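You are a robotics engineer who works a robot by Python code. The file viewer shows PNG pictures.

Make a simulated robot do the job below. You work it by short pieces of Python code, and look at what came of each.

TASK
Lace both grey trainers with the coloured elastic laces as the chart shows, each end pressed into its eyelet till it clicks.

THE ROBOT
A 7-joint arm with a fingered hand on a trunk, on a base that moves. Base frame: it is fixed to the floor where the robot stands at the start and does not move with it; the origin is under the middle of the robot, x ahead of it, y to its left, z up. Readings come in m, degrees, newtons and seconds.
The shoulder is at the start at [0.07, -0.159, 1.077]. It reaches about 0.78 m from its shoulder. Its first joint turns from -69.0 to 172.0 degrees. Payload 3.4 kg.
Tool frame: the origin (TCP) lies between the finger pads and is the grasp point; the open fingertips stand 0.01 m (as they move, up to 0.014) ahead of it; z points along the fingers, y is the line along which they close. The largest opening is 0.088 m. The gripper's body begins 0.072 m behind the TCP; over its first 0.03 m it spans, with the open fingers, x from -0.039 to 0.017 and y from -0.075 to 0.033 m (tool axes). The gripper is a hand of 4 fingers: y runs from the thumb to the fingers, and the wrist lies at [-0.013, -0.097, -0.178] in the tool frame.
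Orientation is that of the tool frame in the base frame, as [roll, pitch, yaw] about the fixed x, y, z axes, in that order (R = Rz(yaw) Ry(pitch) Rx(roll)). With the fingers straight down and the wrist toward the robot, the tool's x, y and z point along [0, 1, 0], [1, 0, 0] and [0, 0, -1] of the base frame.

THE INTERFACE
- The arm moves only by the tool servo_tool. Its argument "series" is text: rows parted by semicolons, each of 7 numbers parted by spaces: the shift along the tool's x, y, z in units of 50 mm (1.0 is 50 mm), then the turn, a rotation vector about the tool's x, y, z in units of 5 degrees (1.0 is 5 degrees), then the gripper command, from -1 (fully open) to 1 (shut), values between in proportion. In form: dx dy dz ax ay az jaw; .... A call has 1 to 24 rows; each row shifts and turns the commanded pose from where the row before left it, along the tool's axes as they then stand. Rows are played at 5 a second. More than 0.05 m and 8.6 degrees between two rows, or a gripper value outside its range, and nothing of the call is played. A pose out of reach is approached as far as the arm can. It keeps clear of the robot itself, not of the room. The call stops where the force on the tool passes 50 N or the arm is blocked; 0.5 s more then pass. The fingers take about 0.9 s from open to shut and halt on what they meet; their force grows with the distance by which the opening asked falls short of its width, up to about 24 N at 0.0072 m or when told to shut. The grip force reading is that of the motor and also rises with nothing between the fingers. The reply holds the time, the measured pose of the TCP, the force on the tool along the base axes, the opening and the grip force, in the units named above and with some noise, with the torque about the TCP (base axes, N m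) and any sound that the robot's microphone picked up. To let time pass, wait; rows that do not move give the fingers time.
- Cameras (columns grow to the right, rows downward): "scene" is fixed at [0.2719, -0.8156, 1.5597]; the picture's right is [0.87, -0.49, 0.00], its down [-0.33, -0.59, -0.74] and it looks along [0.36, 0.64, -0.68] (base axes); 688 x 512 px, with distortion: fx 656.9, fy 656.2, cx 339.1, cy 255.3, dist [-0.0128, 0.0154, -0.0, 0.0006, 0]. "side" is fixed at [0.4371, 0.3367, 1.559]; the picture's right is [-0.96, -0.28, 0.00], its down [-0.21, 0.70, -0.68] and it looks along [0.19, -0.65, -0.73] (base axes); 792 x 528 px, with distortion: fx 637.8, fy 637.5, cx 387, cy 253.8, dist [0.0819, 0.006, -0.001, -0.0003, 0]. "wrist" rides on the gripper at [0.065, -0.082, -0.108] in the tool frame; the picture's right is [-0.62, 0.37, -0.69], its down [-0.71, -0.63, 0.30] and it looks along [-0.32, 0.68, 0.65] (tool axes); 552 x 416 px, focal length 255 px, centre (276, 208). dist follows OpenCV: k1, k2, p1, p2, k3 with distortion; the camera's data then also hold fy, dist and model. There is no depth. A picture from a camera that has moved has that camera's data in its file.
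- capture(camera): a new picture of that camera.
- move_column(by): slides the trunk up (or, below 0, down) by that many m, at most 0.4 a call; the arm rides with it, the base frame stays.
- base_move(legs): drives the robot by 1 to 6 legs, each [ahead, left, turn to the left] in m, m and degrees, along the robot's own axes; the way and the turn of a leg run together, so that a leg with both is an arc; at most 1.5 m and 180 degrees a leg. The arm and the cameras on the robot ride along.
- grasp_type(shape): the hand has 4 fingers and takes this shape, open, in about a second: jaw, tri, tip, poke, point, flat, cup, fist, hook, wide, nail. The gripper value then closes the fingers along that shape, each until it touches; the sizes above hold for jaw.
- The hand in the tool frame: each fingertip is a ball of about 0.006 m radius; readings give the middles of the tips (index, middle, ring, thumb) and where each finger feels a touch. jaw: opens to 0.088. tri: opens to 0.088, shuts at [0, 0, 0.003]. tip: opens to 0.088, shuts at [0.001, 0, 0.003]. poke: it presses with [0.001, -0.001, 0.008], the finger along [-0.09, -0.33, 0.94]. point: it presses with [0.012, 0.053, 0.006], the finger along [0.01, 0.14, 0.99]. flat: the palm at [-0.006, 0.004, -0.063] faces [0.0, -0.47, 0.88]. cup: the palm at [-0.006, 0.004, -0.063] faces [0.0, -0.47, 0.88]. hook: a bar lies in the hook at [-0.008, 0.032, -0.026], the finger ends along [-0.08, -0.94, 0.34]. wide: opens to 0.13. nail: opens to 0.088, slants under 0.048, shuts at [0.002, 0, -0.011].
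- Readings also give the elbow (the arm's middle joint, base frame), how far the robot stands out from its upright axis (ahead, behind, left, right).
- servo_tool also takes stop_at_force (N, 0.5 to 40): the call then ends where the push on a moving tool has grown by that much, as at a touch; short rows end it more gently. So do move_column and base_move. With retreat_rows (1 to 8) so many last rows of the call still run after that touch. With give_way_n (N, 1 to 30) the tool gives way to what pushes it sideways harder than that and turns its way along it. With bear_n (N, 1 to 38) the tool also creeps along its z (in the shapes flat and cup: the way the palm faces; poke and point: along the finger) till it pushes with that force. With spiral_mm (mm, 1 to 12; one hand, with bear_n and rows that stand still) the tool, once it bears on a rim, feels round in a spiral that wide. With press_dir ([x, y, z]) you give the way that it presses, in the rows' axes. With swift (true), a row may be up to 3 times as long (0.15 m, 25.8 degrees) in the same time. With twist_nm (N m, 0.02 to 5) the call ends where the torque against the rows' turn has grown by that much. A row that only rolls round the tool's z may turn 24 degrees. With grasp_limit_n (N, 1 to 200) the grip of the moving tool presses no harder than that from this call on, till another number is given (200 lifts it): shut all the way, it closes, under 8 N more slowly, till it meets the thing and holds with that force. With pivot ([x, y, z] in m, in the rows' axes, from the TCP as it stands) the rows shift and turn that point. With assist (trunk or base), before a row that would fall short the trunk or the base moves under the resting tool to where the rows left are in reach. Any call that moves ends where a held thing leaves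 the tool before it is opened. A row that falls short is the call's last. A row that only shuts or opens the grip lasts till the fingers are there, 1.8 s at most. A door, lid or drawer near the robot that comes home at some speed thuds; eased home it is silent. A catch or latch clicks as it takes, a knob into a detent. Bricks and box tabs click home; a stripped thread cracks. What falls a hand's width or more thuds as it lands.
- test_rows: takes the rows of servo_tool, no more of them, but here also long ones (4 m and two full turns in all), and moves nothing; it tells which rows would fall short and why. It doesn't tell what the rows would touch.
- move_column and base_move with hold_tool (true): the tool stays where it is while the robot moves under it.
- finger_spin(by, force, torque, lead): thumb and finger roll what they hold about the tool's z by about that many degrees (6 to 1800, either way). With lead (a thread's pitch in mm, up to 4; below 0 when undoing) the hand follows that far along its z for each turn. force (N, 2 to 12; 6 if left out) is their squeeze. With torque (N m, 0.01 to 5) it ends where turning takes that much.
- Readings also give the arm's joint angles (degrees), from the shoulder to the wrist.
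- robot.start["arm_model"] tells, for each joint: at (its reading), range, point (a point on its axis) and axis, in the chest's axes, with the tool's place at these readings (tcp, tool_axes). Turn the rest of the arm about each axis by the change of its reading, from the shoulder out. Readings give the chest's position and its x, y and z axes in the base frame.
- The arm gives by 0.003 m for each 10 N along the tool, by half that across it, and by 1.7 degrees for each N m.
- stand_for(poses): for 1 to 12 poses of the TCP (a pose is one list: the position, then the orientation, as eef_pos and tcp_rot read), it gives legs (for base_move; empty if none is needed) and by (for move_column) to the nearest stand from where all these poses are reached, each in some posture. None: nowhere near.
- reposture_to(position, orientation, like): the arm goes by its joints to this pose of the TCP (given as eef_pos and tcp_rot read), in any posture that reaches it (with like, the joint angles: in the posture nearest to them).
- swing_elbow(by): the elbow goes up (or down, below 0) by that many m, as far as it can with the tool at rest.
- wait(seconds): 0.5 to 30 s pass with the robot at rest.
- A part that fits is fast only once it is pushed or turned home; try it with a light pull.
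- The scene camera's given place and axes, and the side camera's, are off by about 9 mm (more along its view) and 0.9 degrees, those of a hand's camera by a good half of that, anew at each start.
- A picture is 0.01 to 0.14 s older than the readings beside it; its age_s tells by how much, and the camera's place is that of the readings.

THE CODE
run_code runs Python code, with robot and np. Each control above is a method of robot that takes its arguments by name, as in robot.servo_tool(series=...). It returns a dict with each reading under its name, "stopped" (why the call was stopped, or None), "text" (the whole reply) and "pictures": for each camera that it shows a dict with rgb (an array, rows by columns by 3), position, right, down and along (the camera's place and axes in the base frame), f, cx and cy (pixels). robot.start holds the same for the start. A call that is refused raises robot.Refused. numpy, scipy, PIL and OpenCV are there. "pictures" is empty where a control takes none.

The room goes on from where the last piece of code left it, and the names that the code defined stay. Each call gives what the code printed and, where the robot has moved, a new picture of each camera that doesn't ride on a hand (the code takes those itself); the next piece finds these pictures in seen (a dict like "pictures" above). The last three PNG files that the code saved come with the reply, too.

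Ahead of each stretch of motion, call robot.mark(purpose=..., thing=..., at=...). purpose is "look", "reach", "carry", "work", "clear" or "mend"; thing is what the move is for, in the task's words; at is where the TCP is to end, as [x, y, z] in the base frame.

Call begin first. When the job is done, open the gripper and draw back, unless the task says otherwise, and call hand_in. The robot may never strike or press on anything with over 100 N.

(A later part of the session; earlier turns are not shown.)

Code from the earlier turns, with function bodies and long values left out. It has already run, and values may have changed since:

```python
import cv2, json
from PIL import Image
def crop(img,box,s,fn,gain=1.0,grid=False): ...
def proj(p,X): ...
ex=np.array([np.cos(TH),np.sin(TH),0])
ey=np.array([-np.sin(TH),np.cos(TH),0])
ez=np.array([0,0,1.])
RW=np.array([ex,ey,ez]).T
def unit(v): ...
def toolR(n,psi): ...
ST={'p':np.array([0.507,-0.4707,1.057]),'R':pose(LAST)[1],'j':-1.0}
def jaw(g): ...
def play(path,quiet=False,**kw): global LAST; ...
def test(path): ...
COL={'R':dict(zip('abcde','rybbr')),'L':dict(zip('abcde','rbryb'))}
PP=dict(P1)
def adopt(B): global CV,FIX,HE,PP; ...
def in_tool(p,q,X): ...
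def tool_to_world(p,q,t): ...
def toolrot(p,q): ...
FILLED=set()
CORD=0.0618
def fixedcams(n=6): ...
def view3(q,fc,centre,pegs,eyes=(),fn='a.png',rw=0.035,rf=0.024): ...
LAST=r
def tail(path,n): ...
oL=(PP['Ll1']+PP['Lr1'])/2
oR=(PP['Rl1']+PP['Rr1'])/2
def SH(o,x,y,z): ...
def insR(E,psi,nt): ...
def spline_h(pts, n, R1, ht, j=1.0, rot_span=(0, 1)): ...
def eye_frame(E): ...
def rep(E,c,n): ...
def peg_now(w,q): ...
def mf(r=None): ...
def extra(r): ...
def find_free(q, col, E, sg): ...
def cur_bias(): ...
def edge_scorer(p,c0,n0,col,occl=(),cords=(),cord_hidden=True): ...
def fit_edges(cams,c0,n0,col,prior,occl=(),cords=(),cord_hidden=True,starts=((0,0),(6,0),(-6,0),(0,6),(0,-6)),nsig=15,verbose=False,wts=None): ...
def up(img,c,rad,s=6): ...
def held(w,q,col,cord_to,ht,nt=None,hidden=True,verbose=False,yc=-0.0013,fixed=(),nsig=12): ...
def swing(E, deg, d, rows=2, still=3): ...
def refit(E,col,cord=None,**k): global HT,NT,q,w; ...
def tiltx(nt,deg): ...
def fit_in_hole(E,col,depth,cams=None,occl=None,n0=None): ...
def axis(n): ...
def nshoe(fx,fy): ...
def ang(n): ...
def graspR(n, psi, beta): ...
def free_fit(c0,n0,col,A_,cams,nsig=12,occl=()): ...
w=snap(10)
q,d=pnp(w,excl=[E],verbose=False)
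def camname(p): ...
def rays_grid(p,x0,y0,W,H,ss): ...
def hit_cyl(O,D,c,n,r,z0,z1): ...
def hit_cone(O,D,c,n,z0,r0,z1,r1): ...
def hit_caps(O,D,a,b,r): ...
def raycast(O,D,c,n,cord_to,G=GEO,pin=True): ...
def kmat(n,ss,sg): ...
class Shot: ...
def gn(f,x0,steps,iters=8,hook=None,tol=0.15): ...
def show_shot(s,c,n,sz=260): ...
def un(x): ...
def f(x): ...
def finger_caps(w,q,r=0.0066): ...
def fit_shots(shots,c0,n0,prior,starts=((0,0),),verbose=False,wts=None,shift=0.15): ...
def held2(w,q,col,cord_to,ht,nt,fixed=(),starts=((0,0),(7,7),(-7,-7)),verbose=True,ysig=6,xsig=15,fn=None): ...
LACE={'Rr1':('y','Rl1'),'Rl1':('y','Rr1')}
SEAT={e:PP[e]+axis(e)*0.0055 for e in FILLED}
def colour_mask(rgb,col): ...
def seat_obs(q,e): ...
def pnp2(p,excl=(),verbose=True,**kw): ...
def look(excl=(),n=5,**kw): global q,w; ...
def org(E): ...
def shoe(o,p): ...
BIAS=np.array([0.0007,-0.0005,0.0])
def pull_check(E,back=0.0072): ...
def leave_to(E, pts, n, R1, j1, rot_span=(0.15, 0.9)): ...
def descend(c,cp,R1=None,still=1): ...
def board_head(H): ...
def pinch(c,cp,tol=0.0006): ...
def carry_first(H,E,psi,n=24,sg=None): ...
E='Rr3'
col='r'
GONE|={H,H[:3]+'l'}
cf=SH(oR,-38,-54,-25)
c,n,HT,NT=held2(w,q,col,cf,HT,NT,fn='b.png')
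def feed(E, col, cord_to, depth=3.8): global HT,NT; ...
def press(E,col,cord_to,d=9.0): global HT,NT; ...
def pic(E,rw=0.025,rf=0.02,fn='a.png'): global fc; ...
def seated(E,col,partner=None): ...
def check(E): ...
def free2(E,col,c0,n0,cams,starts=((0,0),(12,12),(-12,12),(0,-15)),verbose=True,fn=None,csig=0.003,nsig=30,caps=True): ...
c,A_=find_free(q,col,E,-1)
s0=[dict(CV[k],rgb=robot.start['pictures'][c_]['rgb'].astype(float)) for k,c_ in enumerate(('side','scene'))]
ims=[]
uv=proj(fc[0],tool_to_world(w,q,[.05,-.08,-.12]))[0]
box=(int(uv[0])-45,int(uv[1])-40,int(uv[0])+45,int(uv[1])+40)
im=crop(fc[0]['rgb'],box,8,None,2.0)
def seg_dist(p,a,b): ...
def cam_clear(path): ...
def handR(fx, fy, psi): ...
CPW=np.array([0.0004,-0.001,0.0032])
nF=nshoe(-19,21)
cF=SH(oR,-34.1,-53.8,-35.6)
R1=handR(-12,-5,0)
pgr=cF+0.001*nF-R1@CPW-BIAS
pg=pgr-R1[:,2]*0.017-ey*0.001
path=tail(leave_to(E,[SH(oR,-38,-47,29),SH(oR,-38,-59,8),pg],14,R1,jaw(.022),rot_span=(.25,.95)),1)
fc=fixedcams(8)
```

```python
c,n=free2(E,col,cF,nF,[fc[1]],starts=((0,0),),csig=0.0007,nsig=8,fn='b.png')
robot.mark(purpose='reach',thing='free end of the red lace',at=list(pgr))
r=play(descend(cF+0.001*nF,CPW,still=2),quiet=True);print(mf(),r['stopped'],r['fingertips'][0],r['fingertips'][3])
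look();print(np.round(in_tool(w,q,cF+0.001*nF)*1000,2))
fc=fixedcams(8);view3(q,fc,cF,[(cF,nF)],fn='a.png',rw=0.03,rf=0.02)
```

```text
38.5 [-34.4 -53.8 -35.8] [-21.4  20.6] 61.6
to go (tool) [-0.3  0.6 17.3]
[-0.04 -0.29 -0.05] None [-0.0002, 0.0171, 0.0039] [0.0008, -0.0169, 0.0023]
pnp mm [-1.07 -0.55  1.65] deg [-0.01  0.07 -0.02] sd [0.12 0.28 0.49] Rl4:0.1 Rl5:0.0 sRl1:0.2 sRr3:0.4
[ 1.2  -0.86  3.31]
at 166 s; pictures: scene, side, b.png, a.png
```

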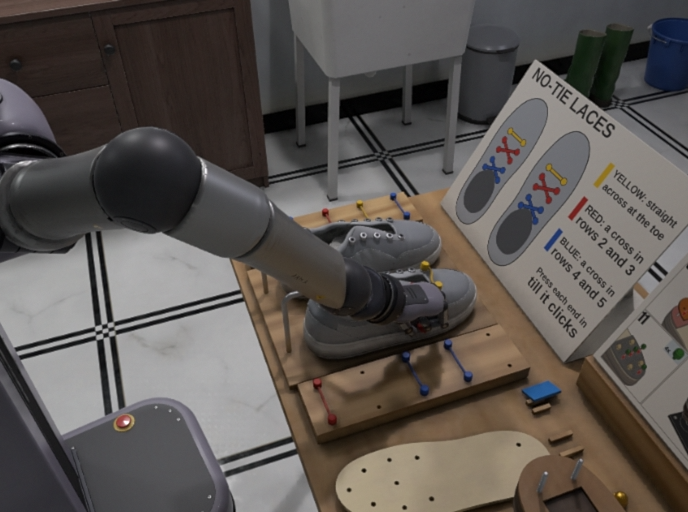

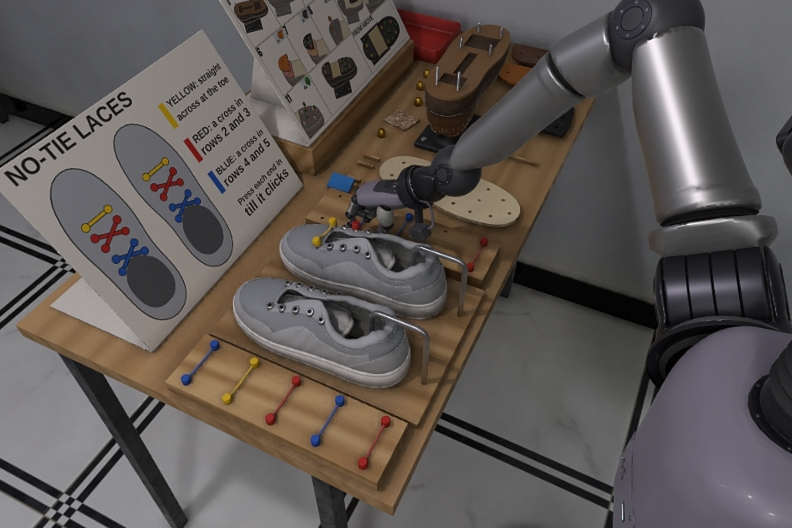

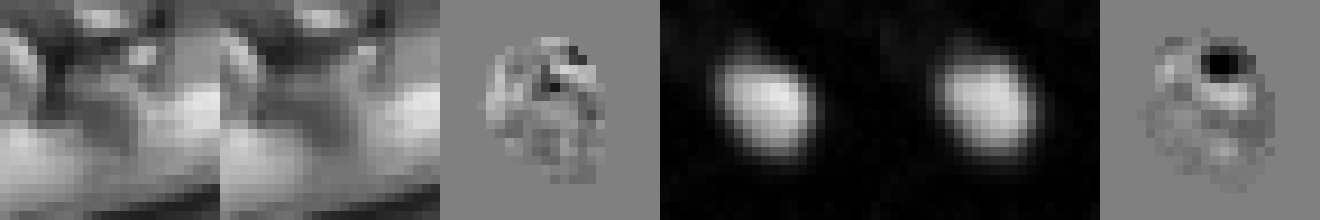

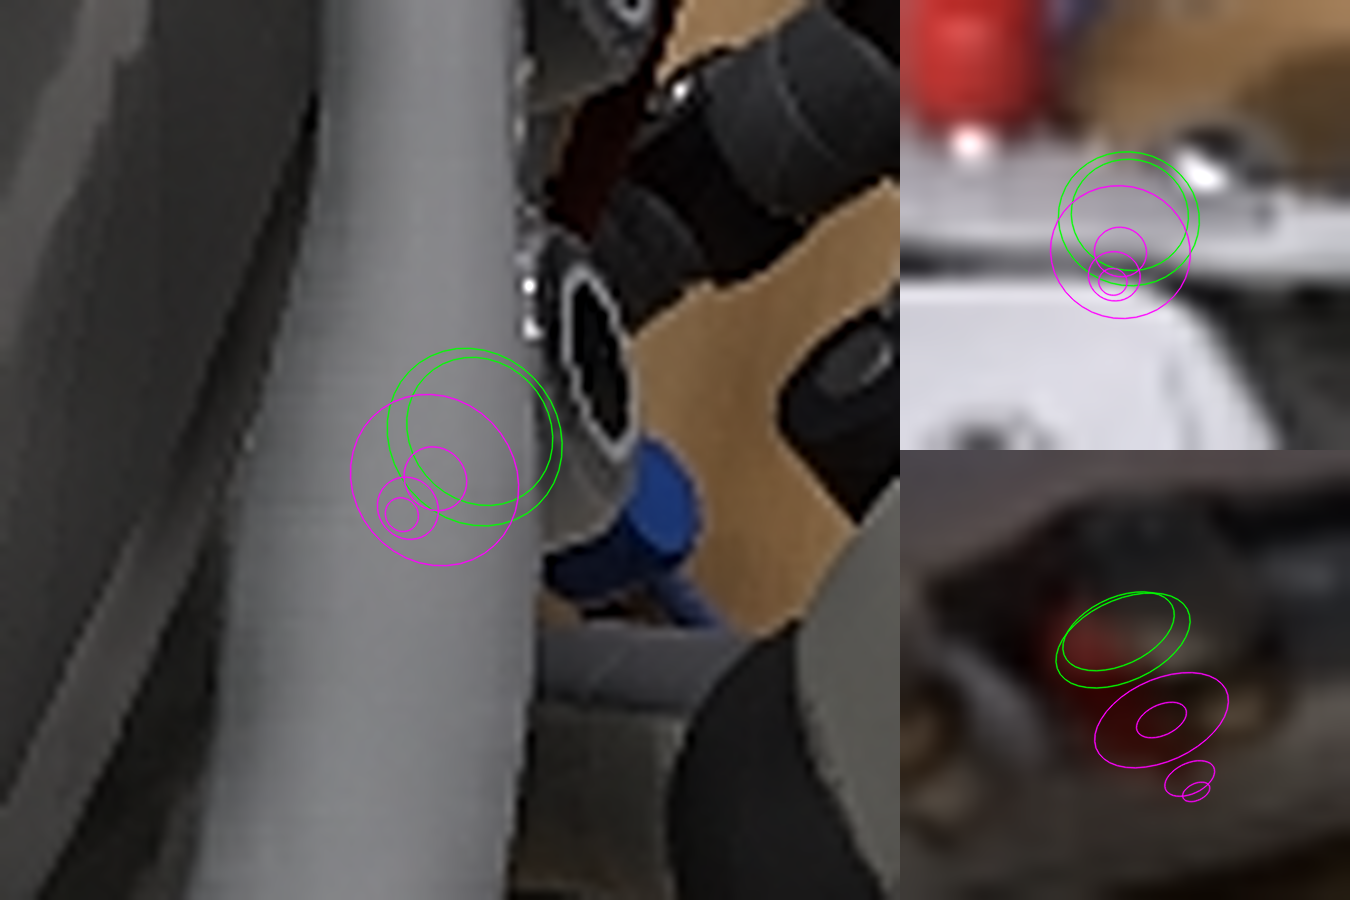

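```python
def carry_second(E0,E,psi,sg,n=17):
    o=org(E);c0=ST['p']+ST['R']@HT;s=(c0+BIAS-o)@RW*1000;a=(SEAT[E0]-o)@RW*1000;e=(PP[E]-o)@RW*1000;zt=max(a[2],e[2]+5.5)
    pts=[(s[0]*.8+a[0]*.2,s[1]+sg*3.5,s[2]+18),(a[0],sg*56,a[2]-3),(a[0]*.9+e[0]*.1,sg*42,zt+22),((a[0]+e[0])/2,sg*8,zt+29),(e[0],-sg*17,max(e[2]+29,zt+19))]
    pts=[c0]+[SH(o,*p_)-BIAS for p_ in pts]+[PP[E]+axis(E)*0.020-BIAS]
    path=tail(spline_h(pts,n,insR(E,psi,NT),HT,rot_span=(0.15,0.92)),1)
    print('cord',np.round([np.linalg.norm(p_+R_@HT+BIAS-SEAT[E0])*1000 for p_,R_,_ in path]).astype(int).tolist(),'camera',cam_clear(path));return path
cpt=cF+0.001*nF
r=pinch(cpt,CPW,tol=0.001)
NT=toolrot(w,q).T@nF;NT[1]*=.6;NT=unit(NT);HT=np.array([0.001,-0.0012,0.0032])-0.001*NT
E0,E='Rr3','Rl2'
tc=r.get('touch')
if tc and tc[0] and tc[3] and r['finger_gap']>0.003:
    path=carry_second(E0,E,-42,-1);print(test(path))
    robot.mark(purpose='carry',thing='free end of the red lace',at=list(path[-1][0]))
    r=play(path);print(extra(r),r.get('touch'),r['fingertips'])
    look(excl=[E]);c,n,HT,NT=held2(w,q,col,SEAT[E0],HT,NT,fn='b.png',ysig=10);rep(E,c,n);pic(E)
```

```text
centring by [0. 0. 0.]
pinch 0.0083 8.6 None [] [0.0006, 0.0075, 0.0021] [0.0001, -0.0114, 0.0021] [[0.0012, 0.005, 0.0032], None, None, [0.0011, -0.0066, 0.0024]]
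cord [61, 58, 53, 48, 42, 36, 31, 30, 29, 30, 33, 39, 44, 49, 52, 54, 55, 55] camera 26
every row is in reach
fingertips at the last pose, as now bent (base frame): [[0.709, -0.261, 0.909], [0.688, -0.263, 0.955], [0.675, -0.27, 0.957], [0.696, -0.247, 0.909]]
clock=171.2 pos=[0.7013, -0.2549, 0.9133] rot=[179.2, -11.7, 38.4] force=[0.0, 0.3, 0.2] gap=0.0088 force=8.5 joint angles=[144.3, -4.6, -21.2, 112.6, 31.3, 1.5, 13.9] | stopped: None | touch: [[0.0012, 0.0041, 0.0031], -, -, [0.0007, -0.0074, 0.0013]] / joints allow a turn about the tool's z of: [10.0, -230.0]
[] [[0.0012, 0.0041, 0.0031], None, None, [0.0007, -0.0074, 0.0013]] [[0.0006, 0.0075, 0.0021], [-0.007, -0.0024, -0.0485], [-0.0205, -0.0043, -0.0553], [0.0001, -0.0114, 0.0021]]
pnp mm [ 0.09 -1.01 -0.64] deg [0.02 0.18 0.15] sd [0.05 0.07 0.15] Lr1:0.1 Lr2:0.0 Lr3:0.0 Lr4:0.1 Rl4:0.1 Rl5:0.1 Rr2:0.1 Rr4:0.0 hRcr:0.1 sRl1:0.3
     95.5 [ 0.66 -1.62  2.62] [22.8 -5.7]
     95.5 [ 0.75 -1.79  2.42] [22.9 -5.9]
     97.5 [ 0.42 -1.33  3.04] [22.7 -6.8]
Rl2 tip (eyelet axes) [-2.52  0.12  8.96] tilt [-2.7 -0. ] centre [-3.1  0.1 21.9]
at 171 s; pictures: scene, side, b.png, a.png
```

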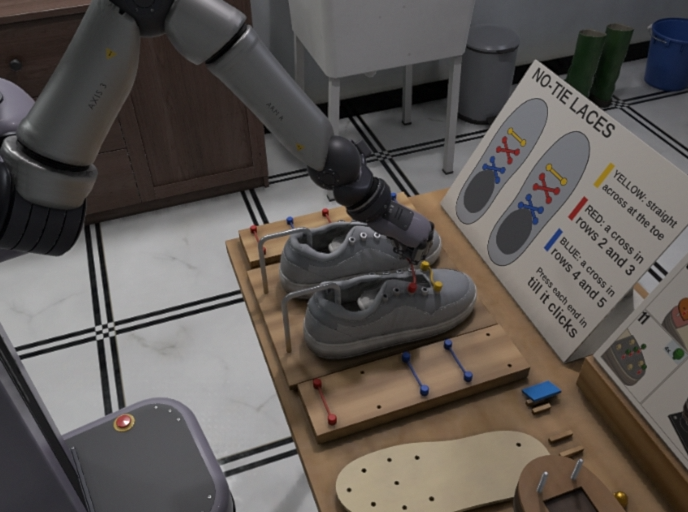

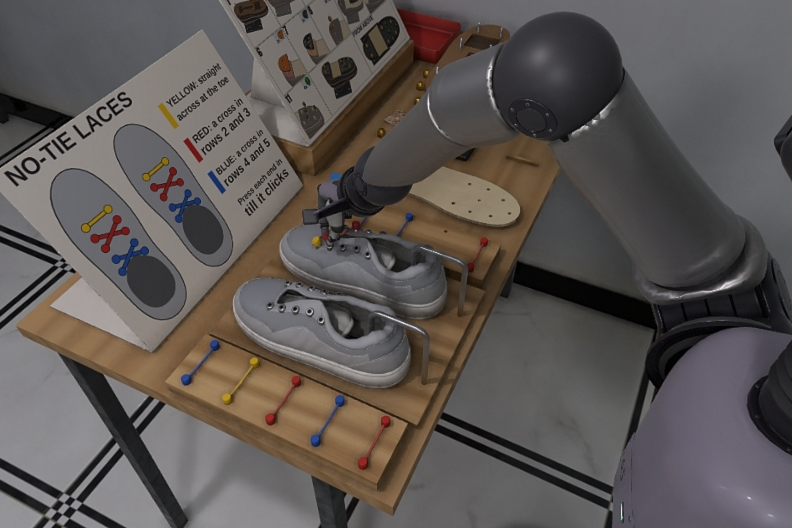

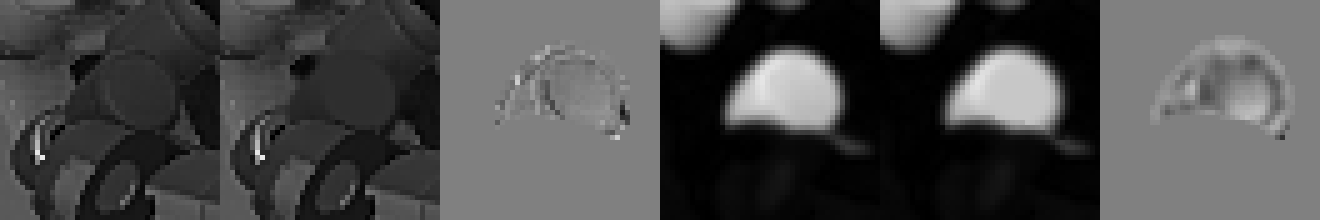

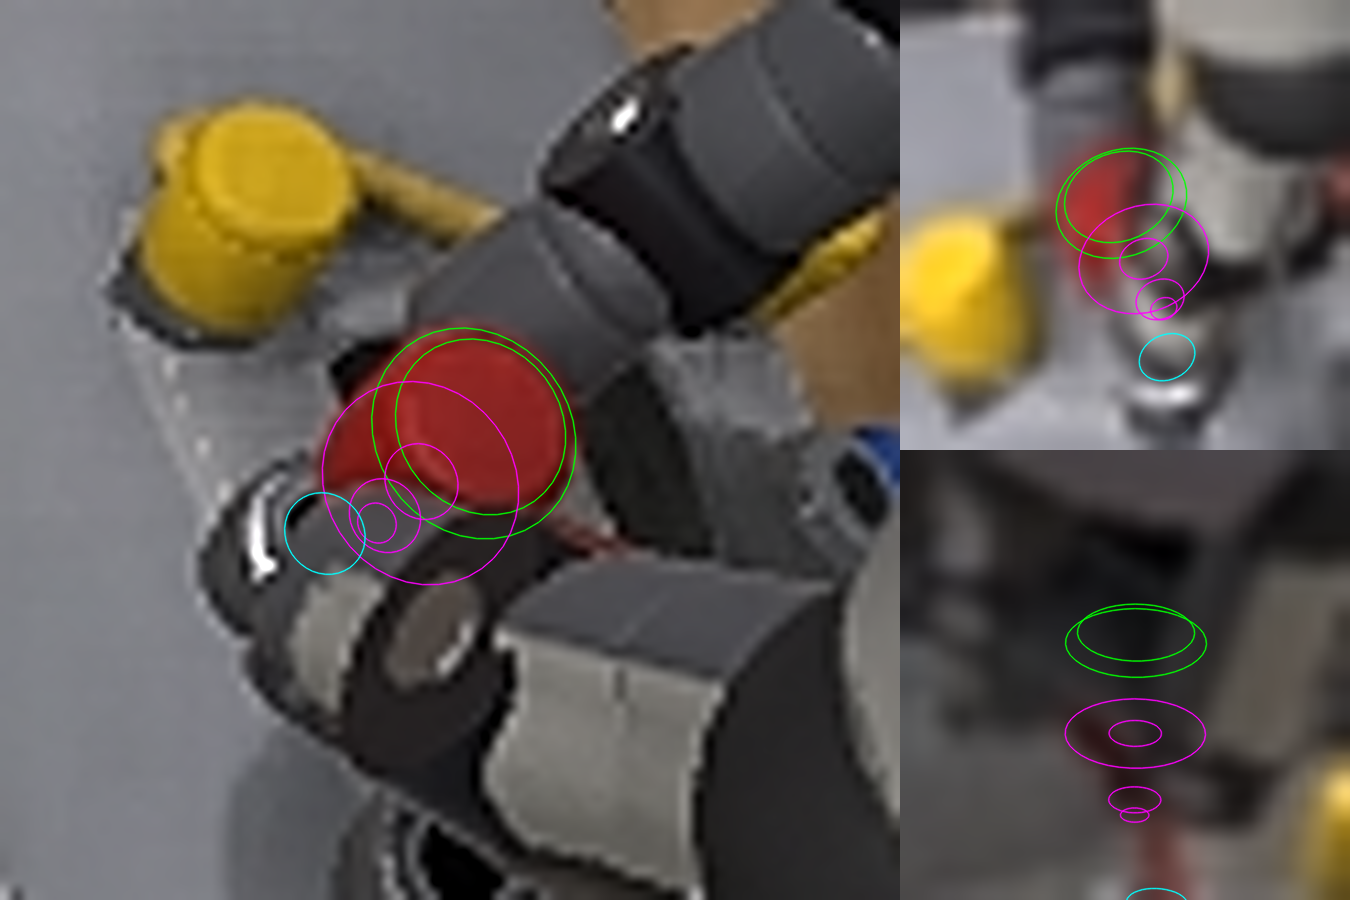

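```python
def insert(E,col,cord_to,what):
    robot.mark(purpose='work',thing=what,at=list(PP[E]+axis(E)*0.010))
    feed(E,col,cord_to,depth=4.5)
    c,n=peg_now(w,q);tip=(c-n*0.013-PP[E])@eye_frame(E)*1000;F=mf()@axis(E)
    if not(tip[2]<-1.2 and np.hypot(*tip[:2])<1.5 and F<5.5): print('CHECK THE ENTRY');return False
    ft=np.array(LAST['fingertips']);mid=(ft[0]+ft[3])/2;off=(HT-mid)@unit(np.cross(NT,[0,1,0]))*1000;print('offset from the pinch line',round(off,2))
    if abs(off)>1.8: print('CHECK THE PINCH');return False
    ok=press(E,col,cord_to,9.5)
    if not ok and mf()@axis(E)<9.5 and LAST['finger_gap']>0.003: ok=press(E,col,cord_to,2.5)
    return ok
ok=insert(E,col,SEAT[E0],'free end of the red lace, into the left eyelet of row 2');print(ok);pic(E)
```

```text
Rl2 tip (eyelet axes) [1.03 0.35 1.26] tilt [ 0.2 -0.2] centre [ 1.1  0.3 14.3]
F [ 0.32 -0.93  3.29] 8.8 0.009 None [] [0.0011, 0.0073, 0.003] [0.0001, -0.0114, 0.0021]
     85.7 [ 0.51 -1.38  2.41] [25.9 -5. ]
Rl2 tip (eyelet axes) [ 0.22 -0.54 -2.89] tilt [2.5 1.7] centre [ 0.8 -0.2 10.1]
offset from the pinch line -0.14
push [-0.39  0.08 -9.5 ] F [ 0.21 -1.92  6.79] grip 8.9 0.0095 None ['touch: [[0.0008, 0.0038, 0.003], -, -, [0.0006, -0.0067, 0.0017]]', 'heard: snap']
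[0.0011, 0.0073, 0.003] [0.0001, -0.0114, 0.0021]
     112.9 [ 0.94 -1.68  1.36] [26.5 -5. ]
Rl2 tip (eyelet axes) [-0.24 -0.65 -8.51] tilt [2.6 2.2] centre [ 0.3 -0.2  4.5]
True
at 175 s; pictures: scene, side, a.png
```

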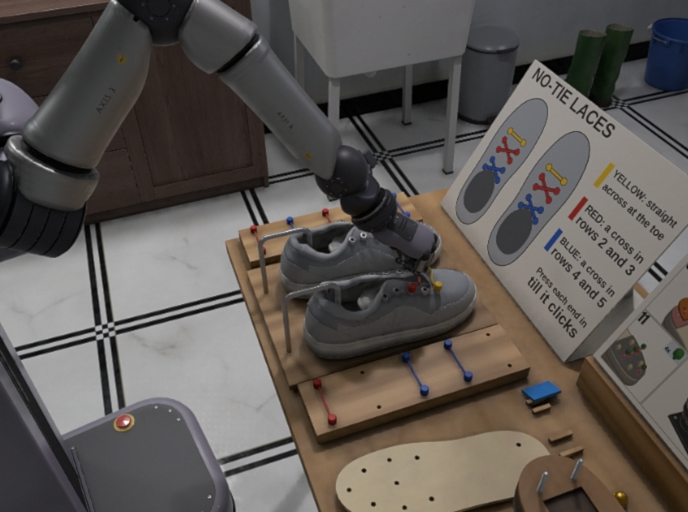

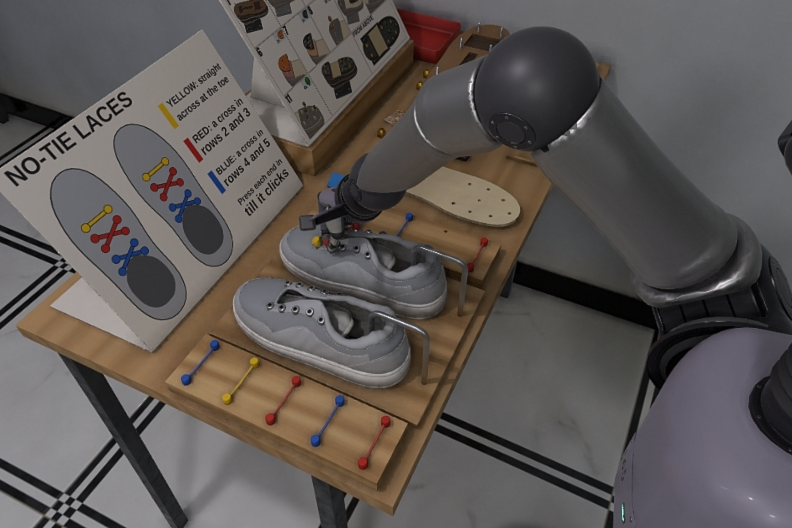

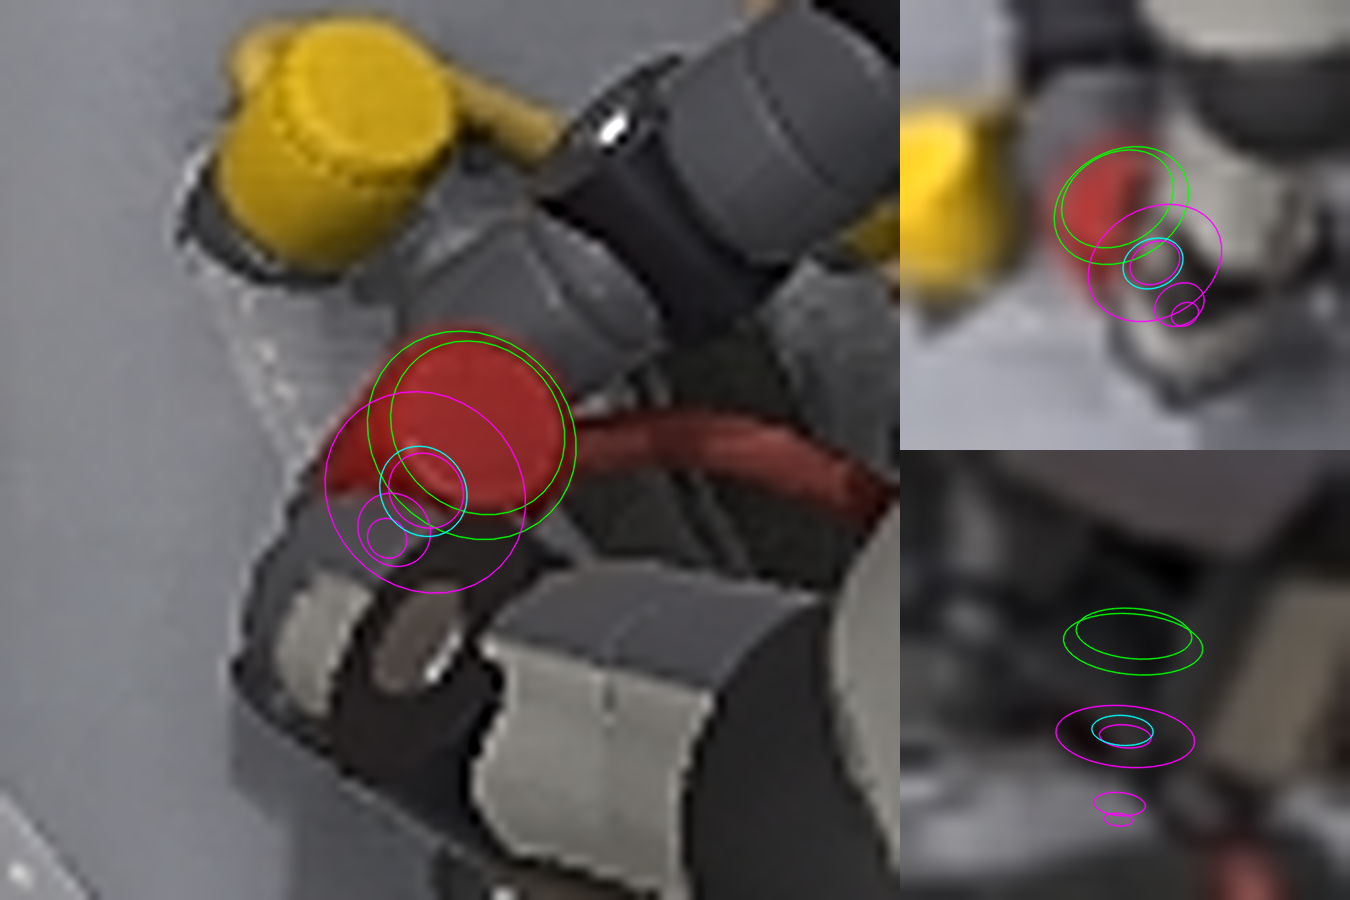

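```python
CPB=np.array([0.0003,-0.001,0.0052])
def go_board(E,H,via,n=19,psi=0):
    R1=toolR(ez,psi);pg=PP[H]-R1@CPB+ez*0.018-BIAS;nm={'r':'red','b':'blue','y':'yellow'}[COL[H[1]][H[2]]]
    path=tail(leave_to(E,list(via)+[pg],n,R1,jaw(.023)),1);t=test(path);print(t.split('\n')[0],'camera',cam_clear(path))
    if not t.startswith('every row') or cam_clear(path)<16: return False
    robot.mark(purpose='clear',thing='seated lace end',at=list(path[5][0]));play(path[:1],quiet=True)
    robot.mark(purpose='reach',thing=nm+' lace',at=list(pg-ez*0.018));r=play(path[1:]);look();return not r['stopped']
def pick(H):
    global HT,NT
    c=board_head(H);r=play(descend(c,CPB+np.array([0,0,-0.0006])),quiet=True);print(mf(),r['stopped'])
    look();c=board_head(H);r=pinch(c,CPB);look(excl=[H]);other=H[:3]+('l' if H[3]=='r' else 'r')
    c,n,HT,NT=held2(w,q,COL[H[1]][H[2]],PP[other],CPB,np.array([0,0,-1.]),starts=((0,0),),xsig=2,ysig=2);NT=np.array([0,0,-1.])
    GONE.update({H,other});return r
seated(E,col,E0)
if check(E):
    H='hRar'
    if go_board(E,H,[SH(oR,-35,-20,55),SH(oR,-120,-100,32),SH(oR,-188,-137,-8)],n=21):
        r=pick(H);fc=fixedcams(6);c,n=peg_now(w,q);view3(q,fc,c,[(c,n)],fn='a.png',rw=0.025,rf=0.02)
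```

```text
pull [-0.96 -0.23 -0.1 ] 9.1 None []
pull [-0.52  0.6  -3.29] 9.5 None []
every row is in reach camera 97
clock=184.3 pos=[0.4903, -0.3898, 0.85] rot=[-179.9, 0.2, 79.8] force=[0.4, 0.0, 0.2] gap=0.0236 force=0.1 joint angles=[141.4, 19.6, -58.3, 125.5, -73.0, 48.7, 39.0] | stopped: None | joints allow a turn about the tool's z of: [260.0, -300.0]
pnp mm [1.15 0.98 0.52] deg [0.14 0.02 0.13] sd [0.17 0.19 0.63] hRal:0.3 hRar:0.2 hRcl:0.1 hRcr:0.1 hRdl:0.2 hRdr:0.0
hRar shift [ 0.33 -0.36] in tool [-0.08 -0.01 23.59]
to go (tool) [-0.4  1.  19. ]
[ 0.1  0.  -0.1] None
pnp mm [1.11 0.03 0.47] deg [ 0.14 -0.05  0.14] sd [0.15 0.21 0.62] hRal:0.6 hRar:0.4 hRcl:0.1 hRcr:0.1 hRdl:0.2 hRdr:0.0
hRar shift [ 0.17 -0.32] in tool [ 0.59 -1.83  5.44]
centring by [ 0. -0.  0.]
pinch 0.0065 6.0 None [] [0.0012, 0.0085, 0.0029] [0.0, -0.0102, 0.0021] [[0.0025, 0.0063, 0.0053], None, None, [0.0009, -0.0061, 0.0034]]
pnp mm [ 1.4  -0.4   0.44] deg [0.08 0.02 0.18] sd [0.17 0.23 0.89] hRal:0.1 hRcl:0.1 hRcr:0.1 hRdl:0.2 hRdr:0.0
     213.6 [ 1.61 -0.51  4.5 ] [ 1.4 -0.3]
at 187 s; pictures: scene, side, a.png
```

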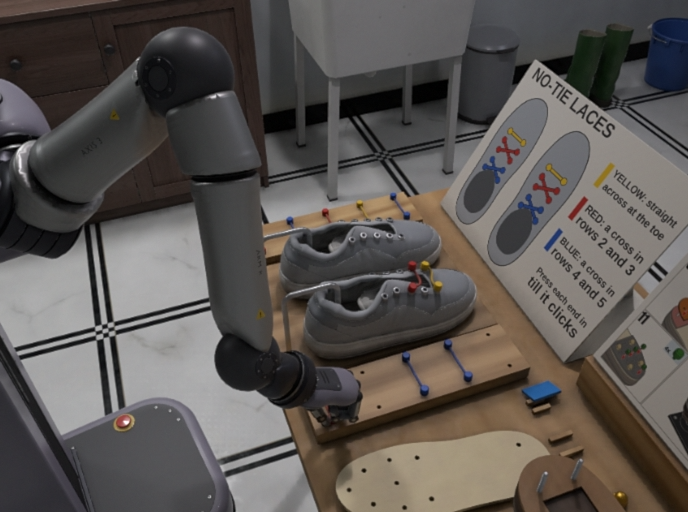

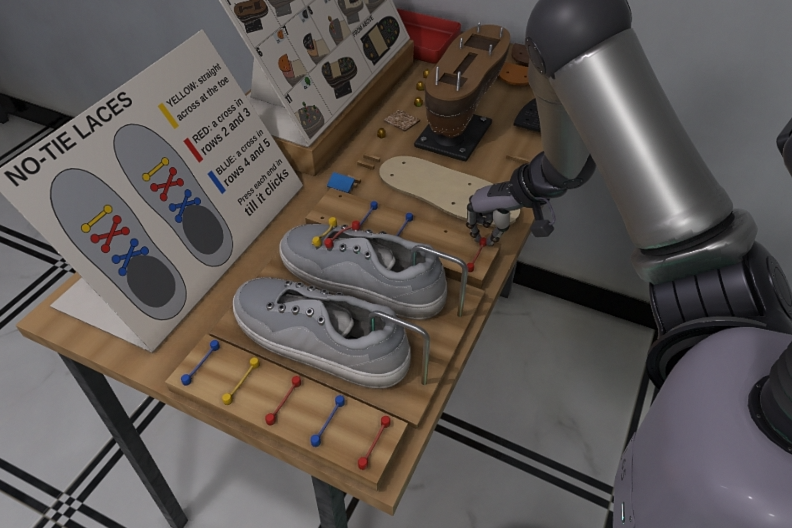

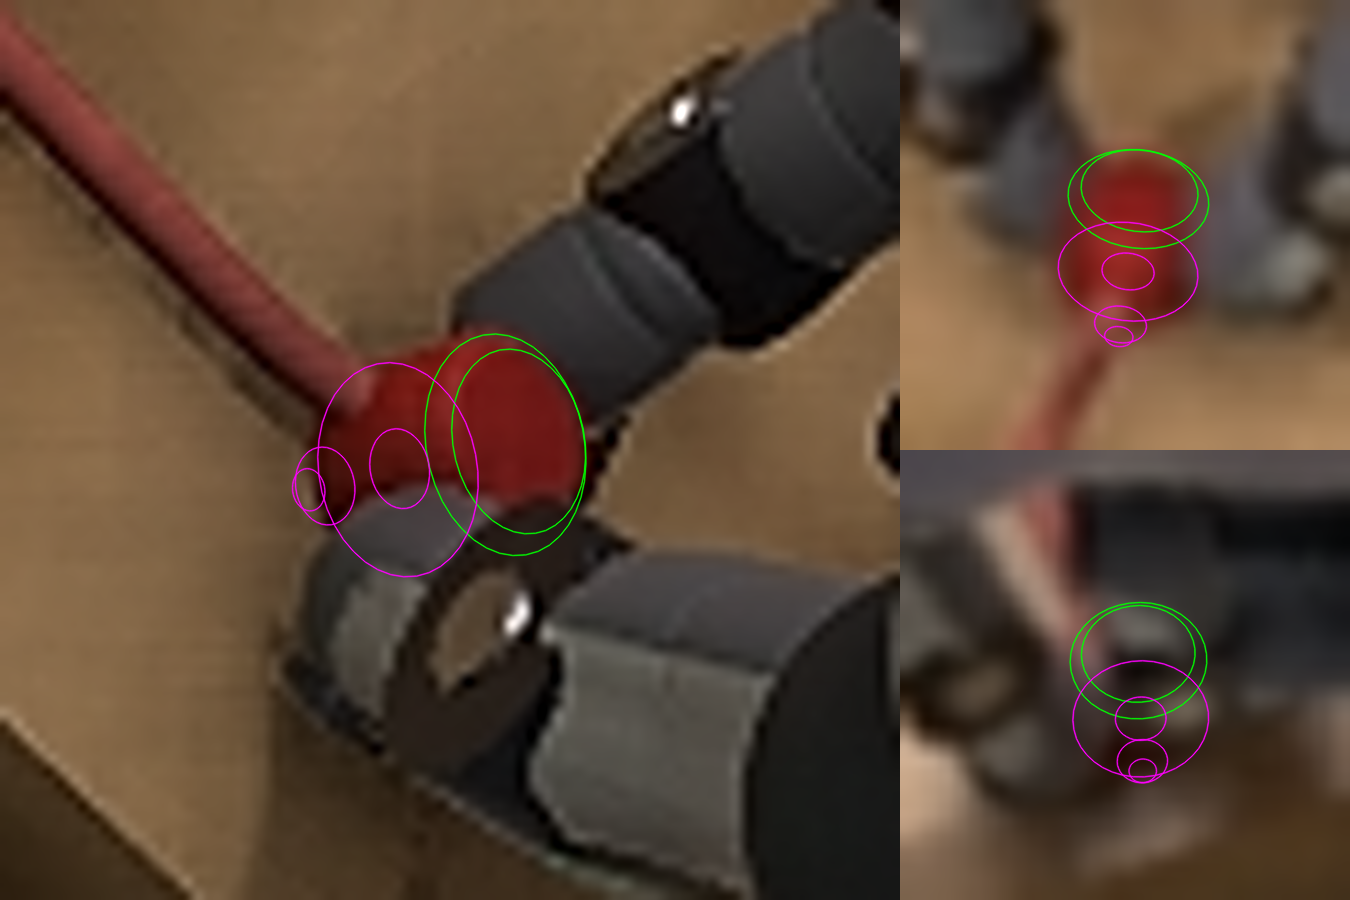

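```python
def bring_first(H,E,psi,n=23,sg=None):
    global HT,NT,cf
    col=COL[H[1]][H[2]];nm={'r':'red','b':'blue','y':'yellow'}[col]
    path=carry_first(H,E,psi,n=n,sg=sg);t=test(path);print(t.split('\n')[0],'camera',cam_clear(path))
    if not t.startswith('every row') or cam_clear(path)<16: print(t);return False
    robot.mark(purpose='carry',thing=nm+' lace',at=list(path[-1][0]));r=play(path);print(extra(r),r['fingertips'][0],r['fingertips'][3])
    if r['stopped']: return False
    look(excl=[E]);e=(PP[E]-org(E))@RW*1000;cf=SH(org(E),e[0],np.sign(e[1])*53,e[2]-36)
    c,n_,HT,NT=held2(w,q,col,cf,HT,NT,fn='b.png');rep(E,c,n_);return True
E='Rr2';col='r'
ok=bring_first(H,E,48)
fc=fixedcams(6);c,n=peg_now(w,q);view3(q,fc,(c+cf)/2,[(c,n)],eyes=[E],fn='a.png',rw=0.055,rf=0.05)
```

```text
every row is in reach camera 98
clock=192.2 pos=[0.697, -0.3092, 0.9121] rot=[175.4, -12.6, 128.3] force=[0.1, 0.5, 0.1] gap=0.0095 force=3.6 joint angles=[125.0, 19.2, -38.2, 72.6, -110.9, 74.4, 74.5] | stopped: None | touch: [[0.0006, 0.0064, 0.0032], -, -, [0.001, -0.0062, 0.0022]] / joints allow a turn about the tool's z of: [90.0, -50.0]
[] [0.0012, 0.0085, 0.0029] [-0.0002, -0.0112, 0.0016]
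pnp mm [-1.06 -0.54 -0.63] deg [-0.06  0.02 -0.  ] sd [0.06 0.07 0.19] Ll1:0.1 Lr1:0.2 Lr2:0.1 Lr3:0.0 Lr4:0.1 Lr5:0.1 Rl3:0.0 Rl4:0.1 Rl5:0.1 Rr4:0.1 Rr5:0.1 hLdl:0.1 hLel:0.4 hRcl:0.1 hRdl:0.2 sRl1:0.5 sRr3:0.2 sRl2:0.6
     263.2 [ 2.17 -0.84  4.02] [ 3.4 -1.1]
     263.6 [ 2.12 -0.81  4.08] [ 3.3 -0.7]
     267.7 [ 2.33 -1.09  3.68] [2.3 1.3]
Rr2 tip (eyelet axes) [-0.46 -0.29  6.59] tilt [-3.1  1.6] centre [-1.2  0.1 19.6]
at 194 s; pictures: scene, side, b.png, a.png
```

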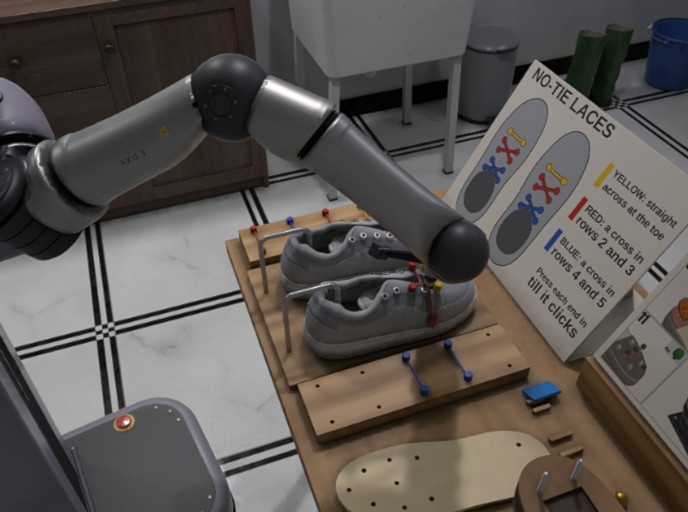

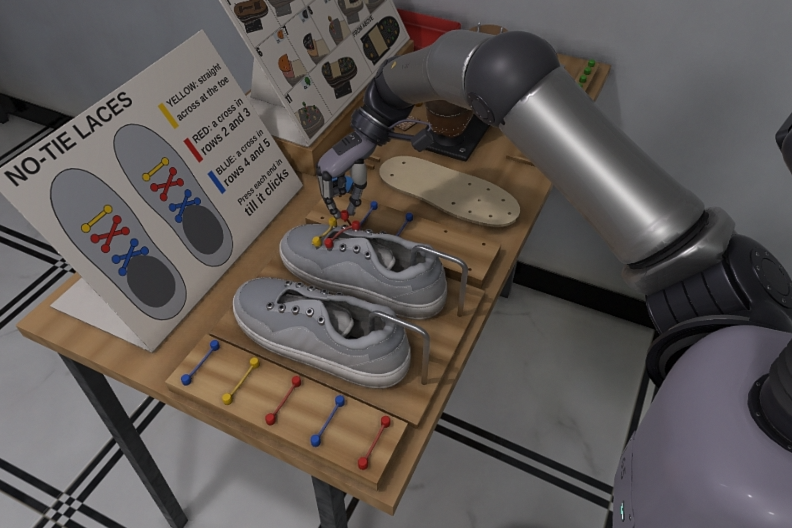

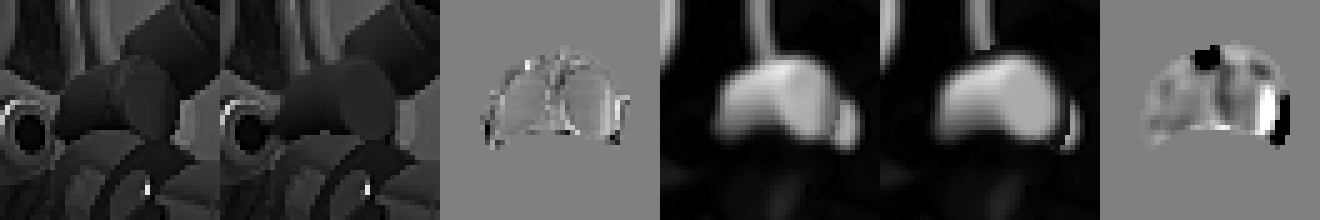

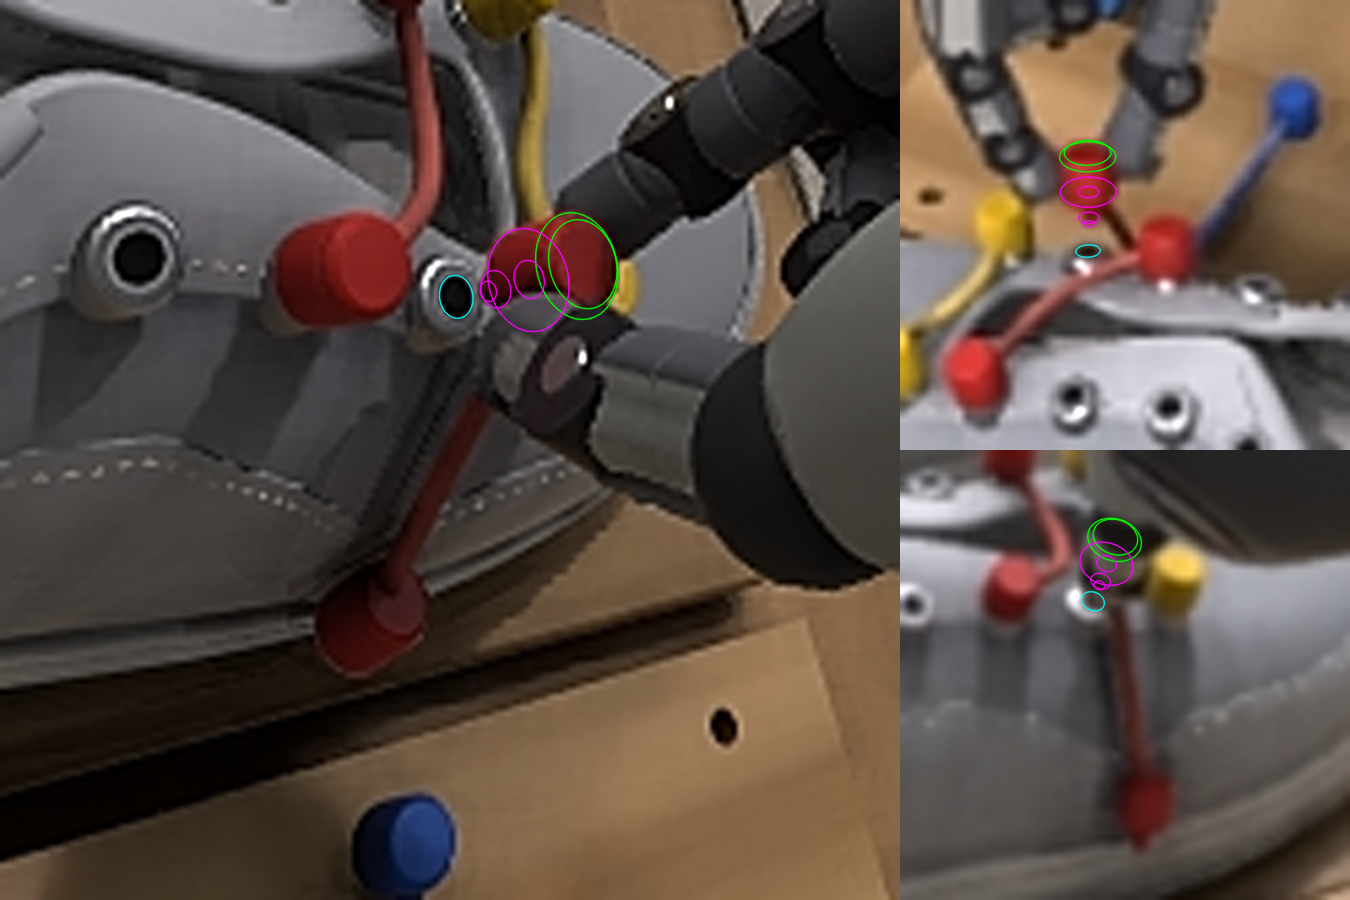

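```python
robot.mark(purpose='work',thing='red lace end, into the right eyelet of row 2',at=list(PP[E]+axis(E)*0.010))
r=play([(ST['p'],ST['R'],1.0)]*2,quiet=True,grasp_limit_n=9.2);print(r['text'])
```

```text
clock: 194.9
eef_pos: [0.6971, -0.3091, 0.9123]
tcp_rot: [175.4, -12.5, 128.3]
wrist_force: [0.0, 0.6, 0.0]
mean force: [-0.03, -0.14, 0.22]
wrist_torque: [0.01, 0.03, 0.01]
finger_gap: 0.0095
finger_force: 3.7
shape: tip
fingertips: [[0.0012, 0.0085, 0.0029], [-0.0074, -0.002, -0.0472], [-0.021, -0.0049, -0.053], [-0.0002, -0.0112, 0.0016]]
touch: [[0.0009, 0.0055, 0.0025], -, -, [0.0014, -0.0062, 0.0016]]
joint angles: [125.1, 19.2, -38.3, 72.6, -110.9, 74.3, 74.5]
elbow: [0.4749, -0.2198, 1.2186]
joints allow a turn about the tool's z of: [90.0, -50.0]
trunk travel left (down, up): [-0.71, 0.13]
robot x, y, heading: [0.181, 0.0508, -0.2]
stands out: [0.568, 0.244, 0.246, 0.518]
chest position: [0.1796, 0.047, 1.0874]
chest axes: [[1.0, -0.0015, -0.0008], [0.0015, 1.0, 0.0015], [0.0008, -0.0015, 1.0]]
at 195 s; pictures: scene, side
```

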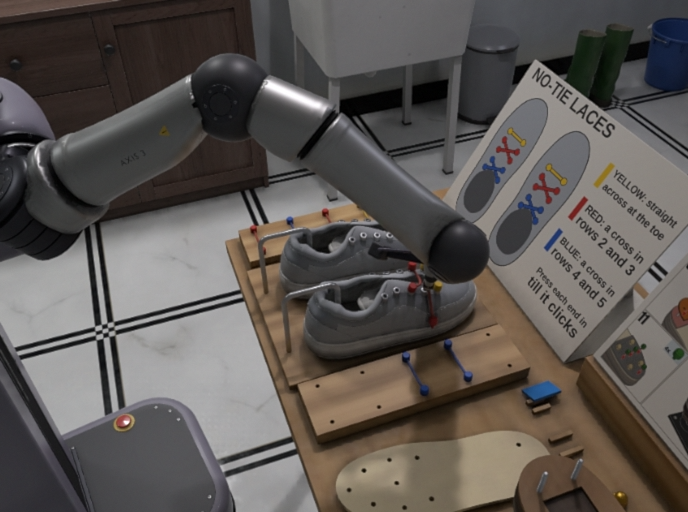

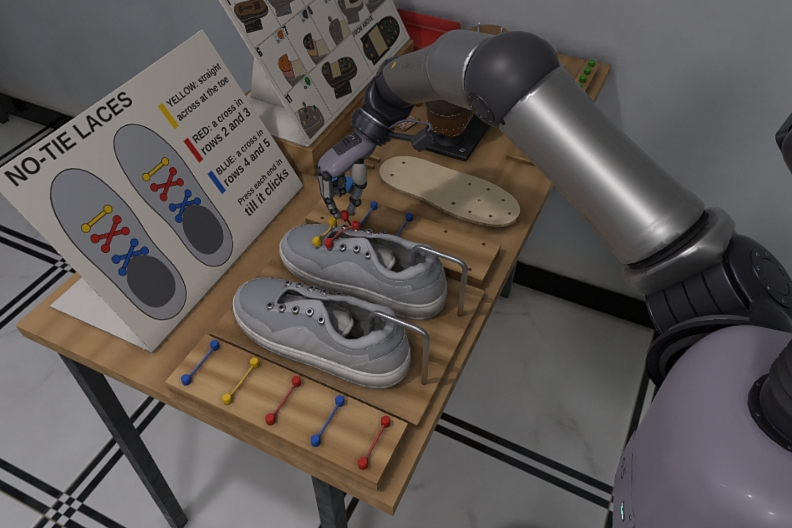

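```python
ok=feed(E,col,cf,depth=4.5);print(ok);pic(E)
```

```text
Rr2 tip (eyelet axes) [ 0.3  -0.11  1.87] tilt [0.1 0.1] centre [ 0.3 -0.1 14.9]
F [0.69 0.11 3.05] 8.9 0.0073 None [] [0.0012, 0.0085, 0.0029] [-0.0008, -0.0103, 0.002]
     195.2 [ 2.1  -0.43  3.31] [5.1 0.7]
Rr2 tip (eyelet axes) [ 0.09  0.03 -1.69] tilt [-0.1  2.6] centre [ 0.1  0.6 11.3]
True
at 200 s; pictures: scene, side, a.png
```

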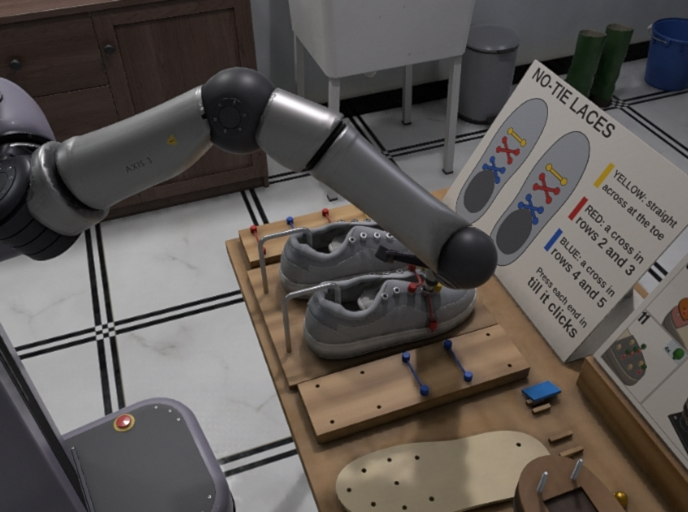

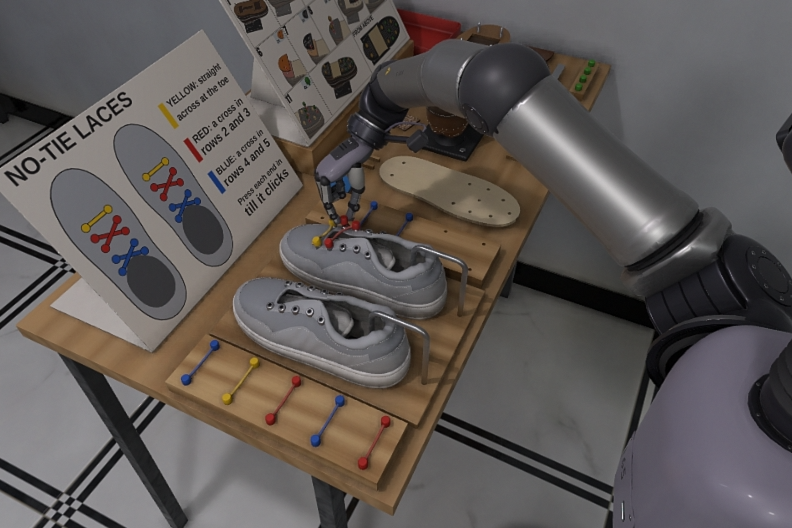

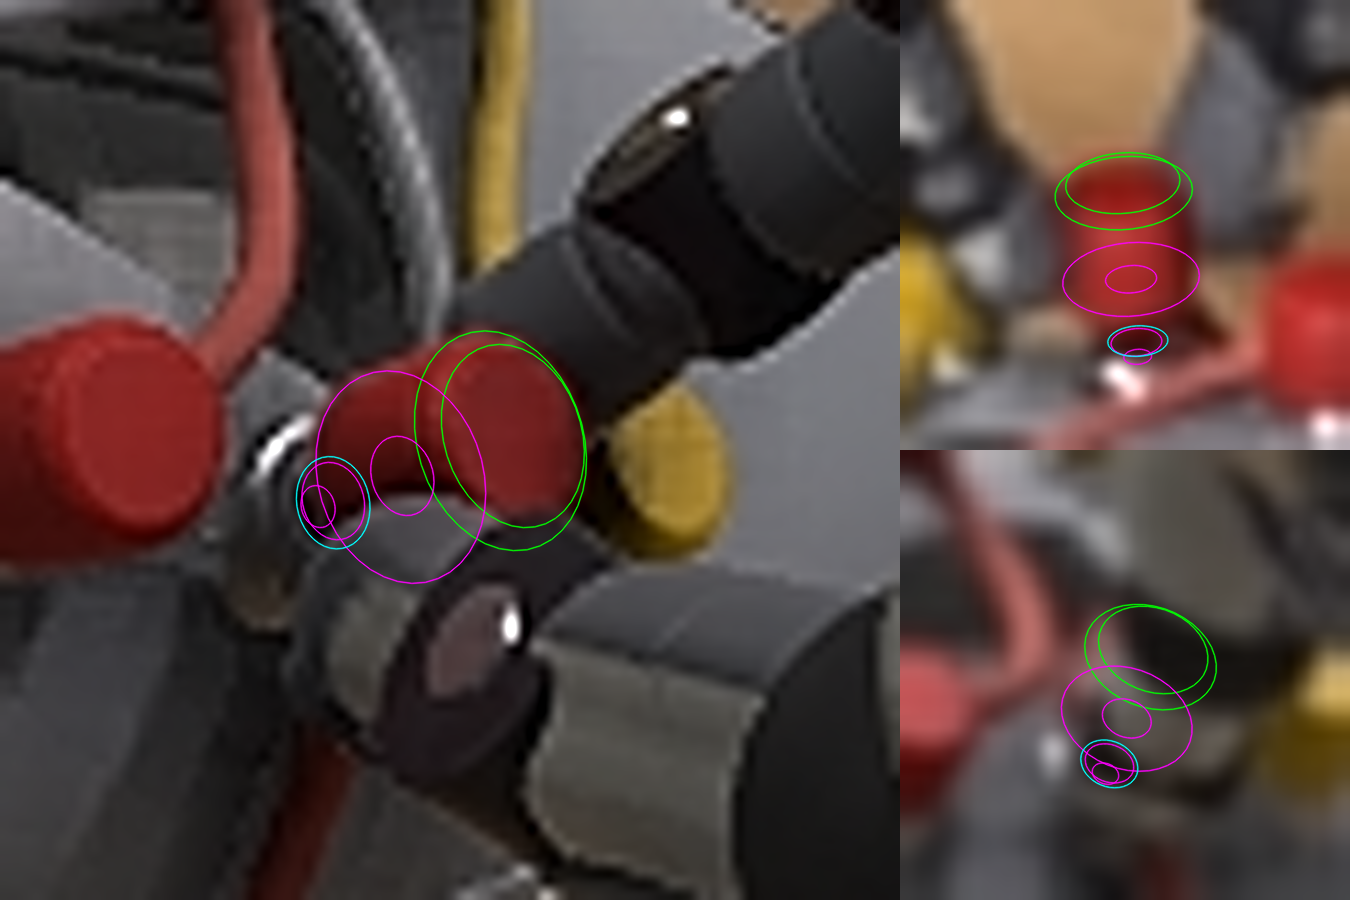

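```python
ok=press(E,col,cf,5.0)
if not ok and HT[0]<0.003: ok=press(E,col,cf,5.0)
print(ok);pic(E)
```

```text
push [-0.03 -0.31 -5.  ] F [ 1.2  -0.84  6.71] grip 8.6 0.0073 None ['touch: [[0.0009, 0.0064, 0.0033], -, -, [0.0017, -0.0062, 0.0018]]']
[0.0012, 0.0085, 0.0029] [-0.0008, -0.0103, 0.002]
     224.0 [ 1.94 -0.25  3.05] [ 5.3 -0.5]
Rr2 tip (eyelet axes) [ 0.7   0.34 -4.24] tilt [-1.1  1.8] centre [0.4 0.7 8.8]
push [-0.22 -0.37 -5.  ] F [ 1.18 -0.9   9.11] grip 9.4 0.0074 None ['touch: [[0.0012, 0.007, 0.0026], -, -, [0.0007, -0.006, 0.002]]', 'heard: snap']
[0.0012, 0.0085, 0.0029] [-0.0008, -0.0103, 0.002]
     239.4 [ 1.82 -0.15  2.87] [ 4.1 -0.3]
Rr2 tip (eyelet axes) [ 0.51  0.06 -8.57] tilt [-0.3  1.1] centre [0.4 0.3 4.4]
True
at 202 s; pictures: scene, side, a.png
```

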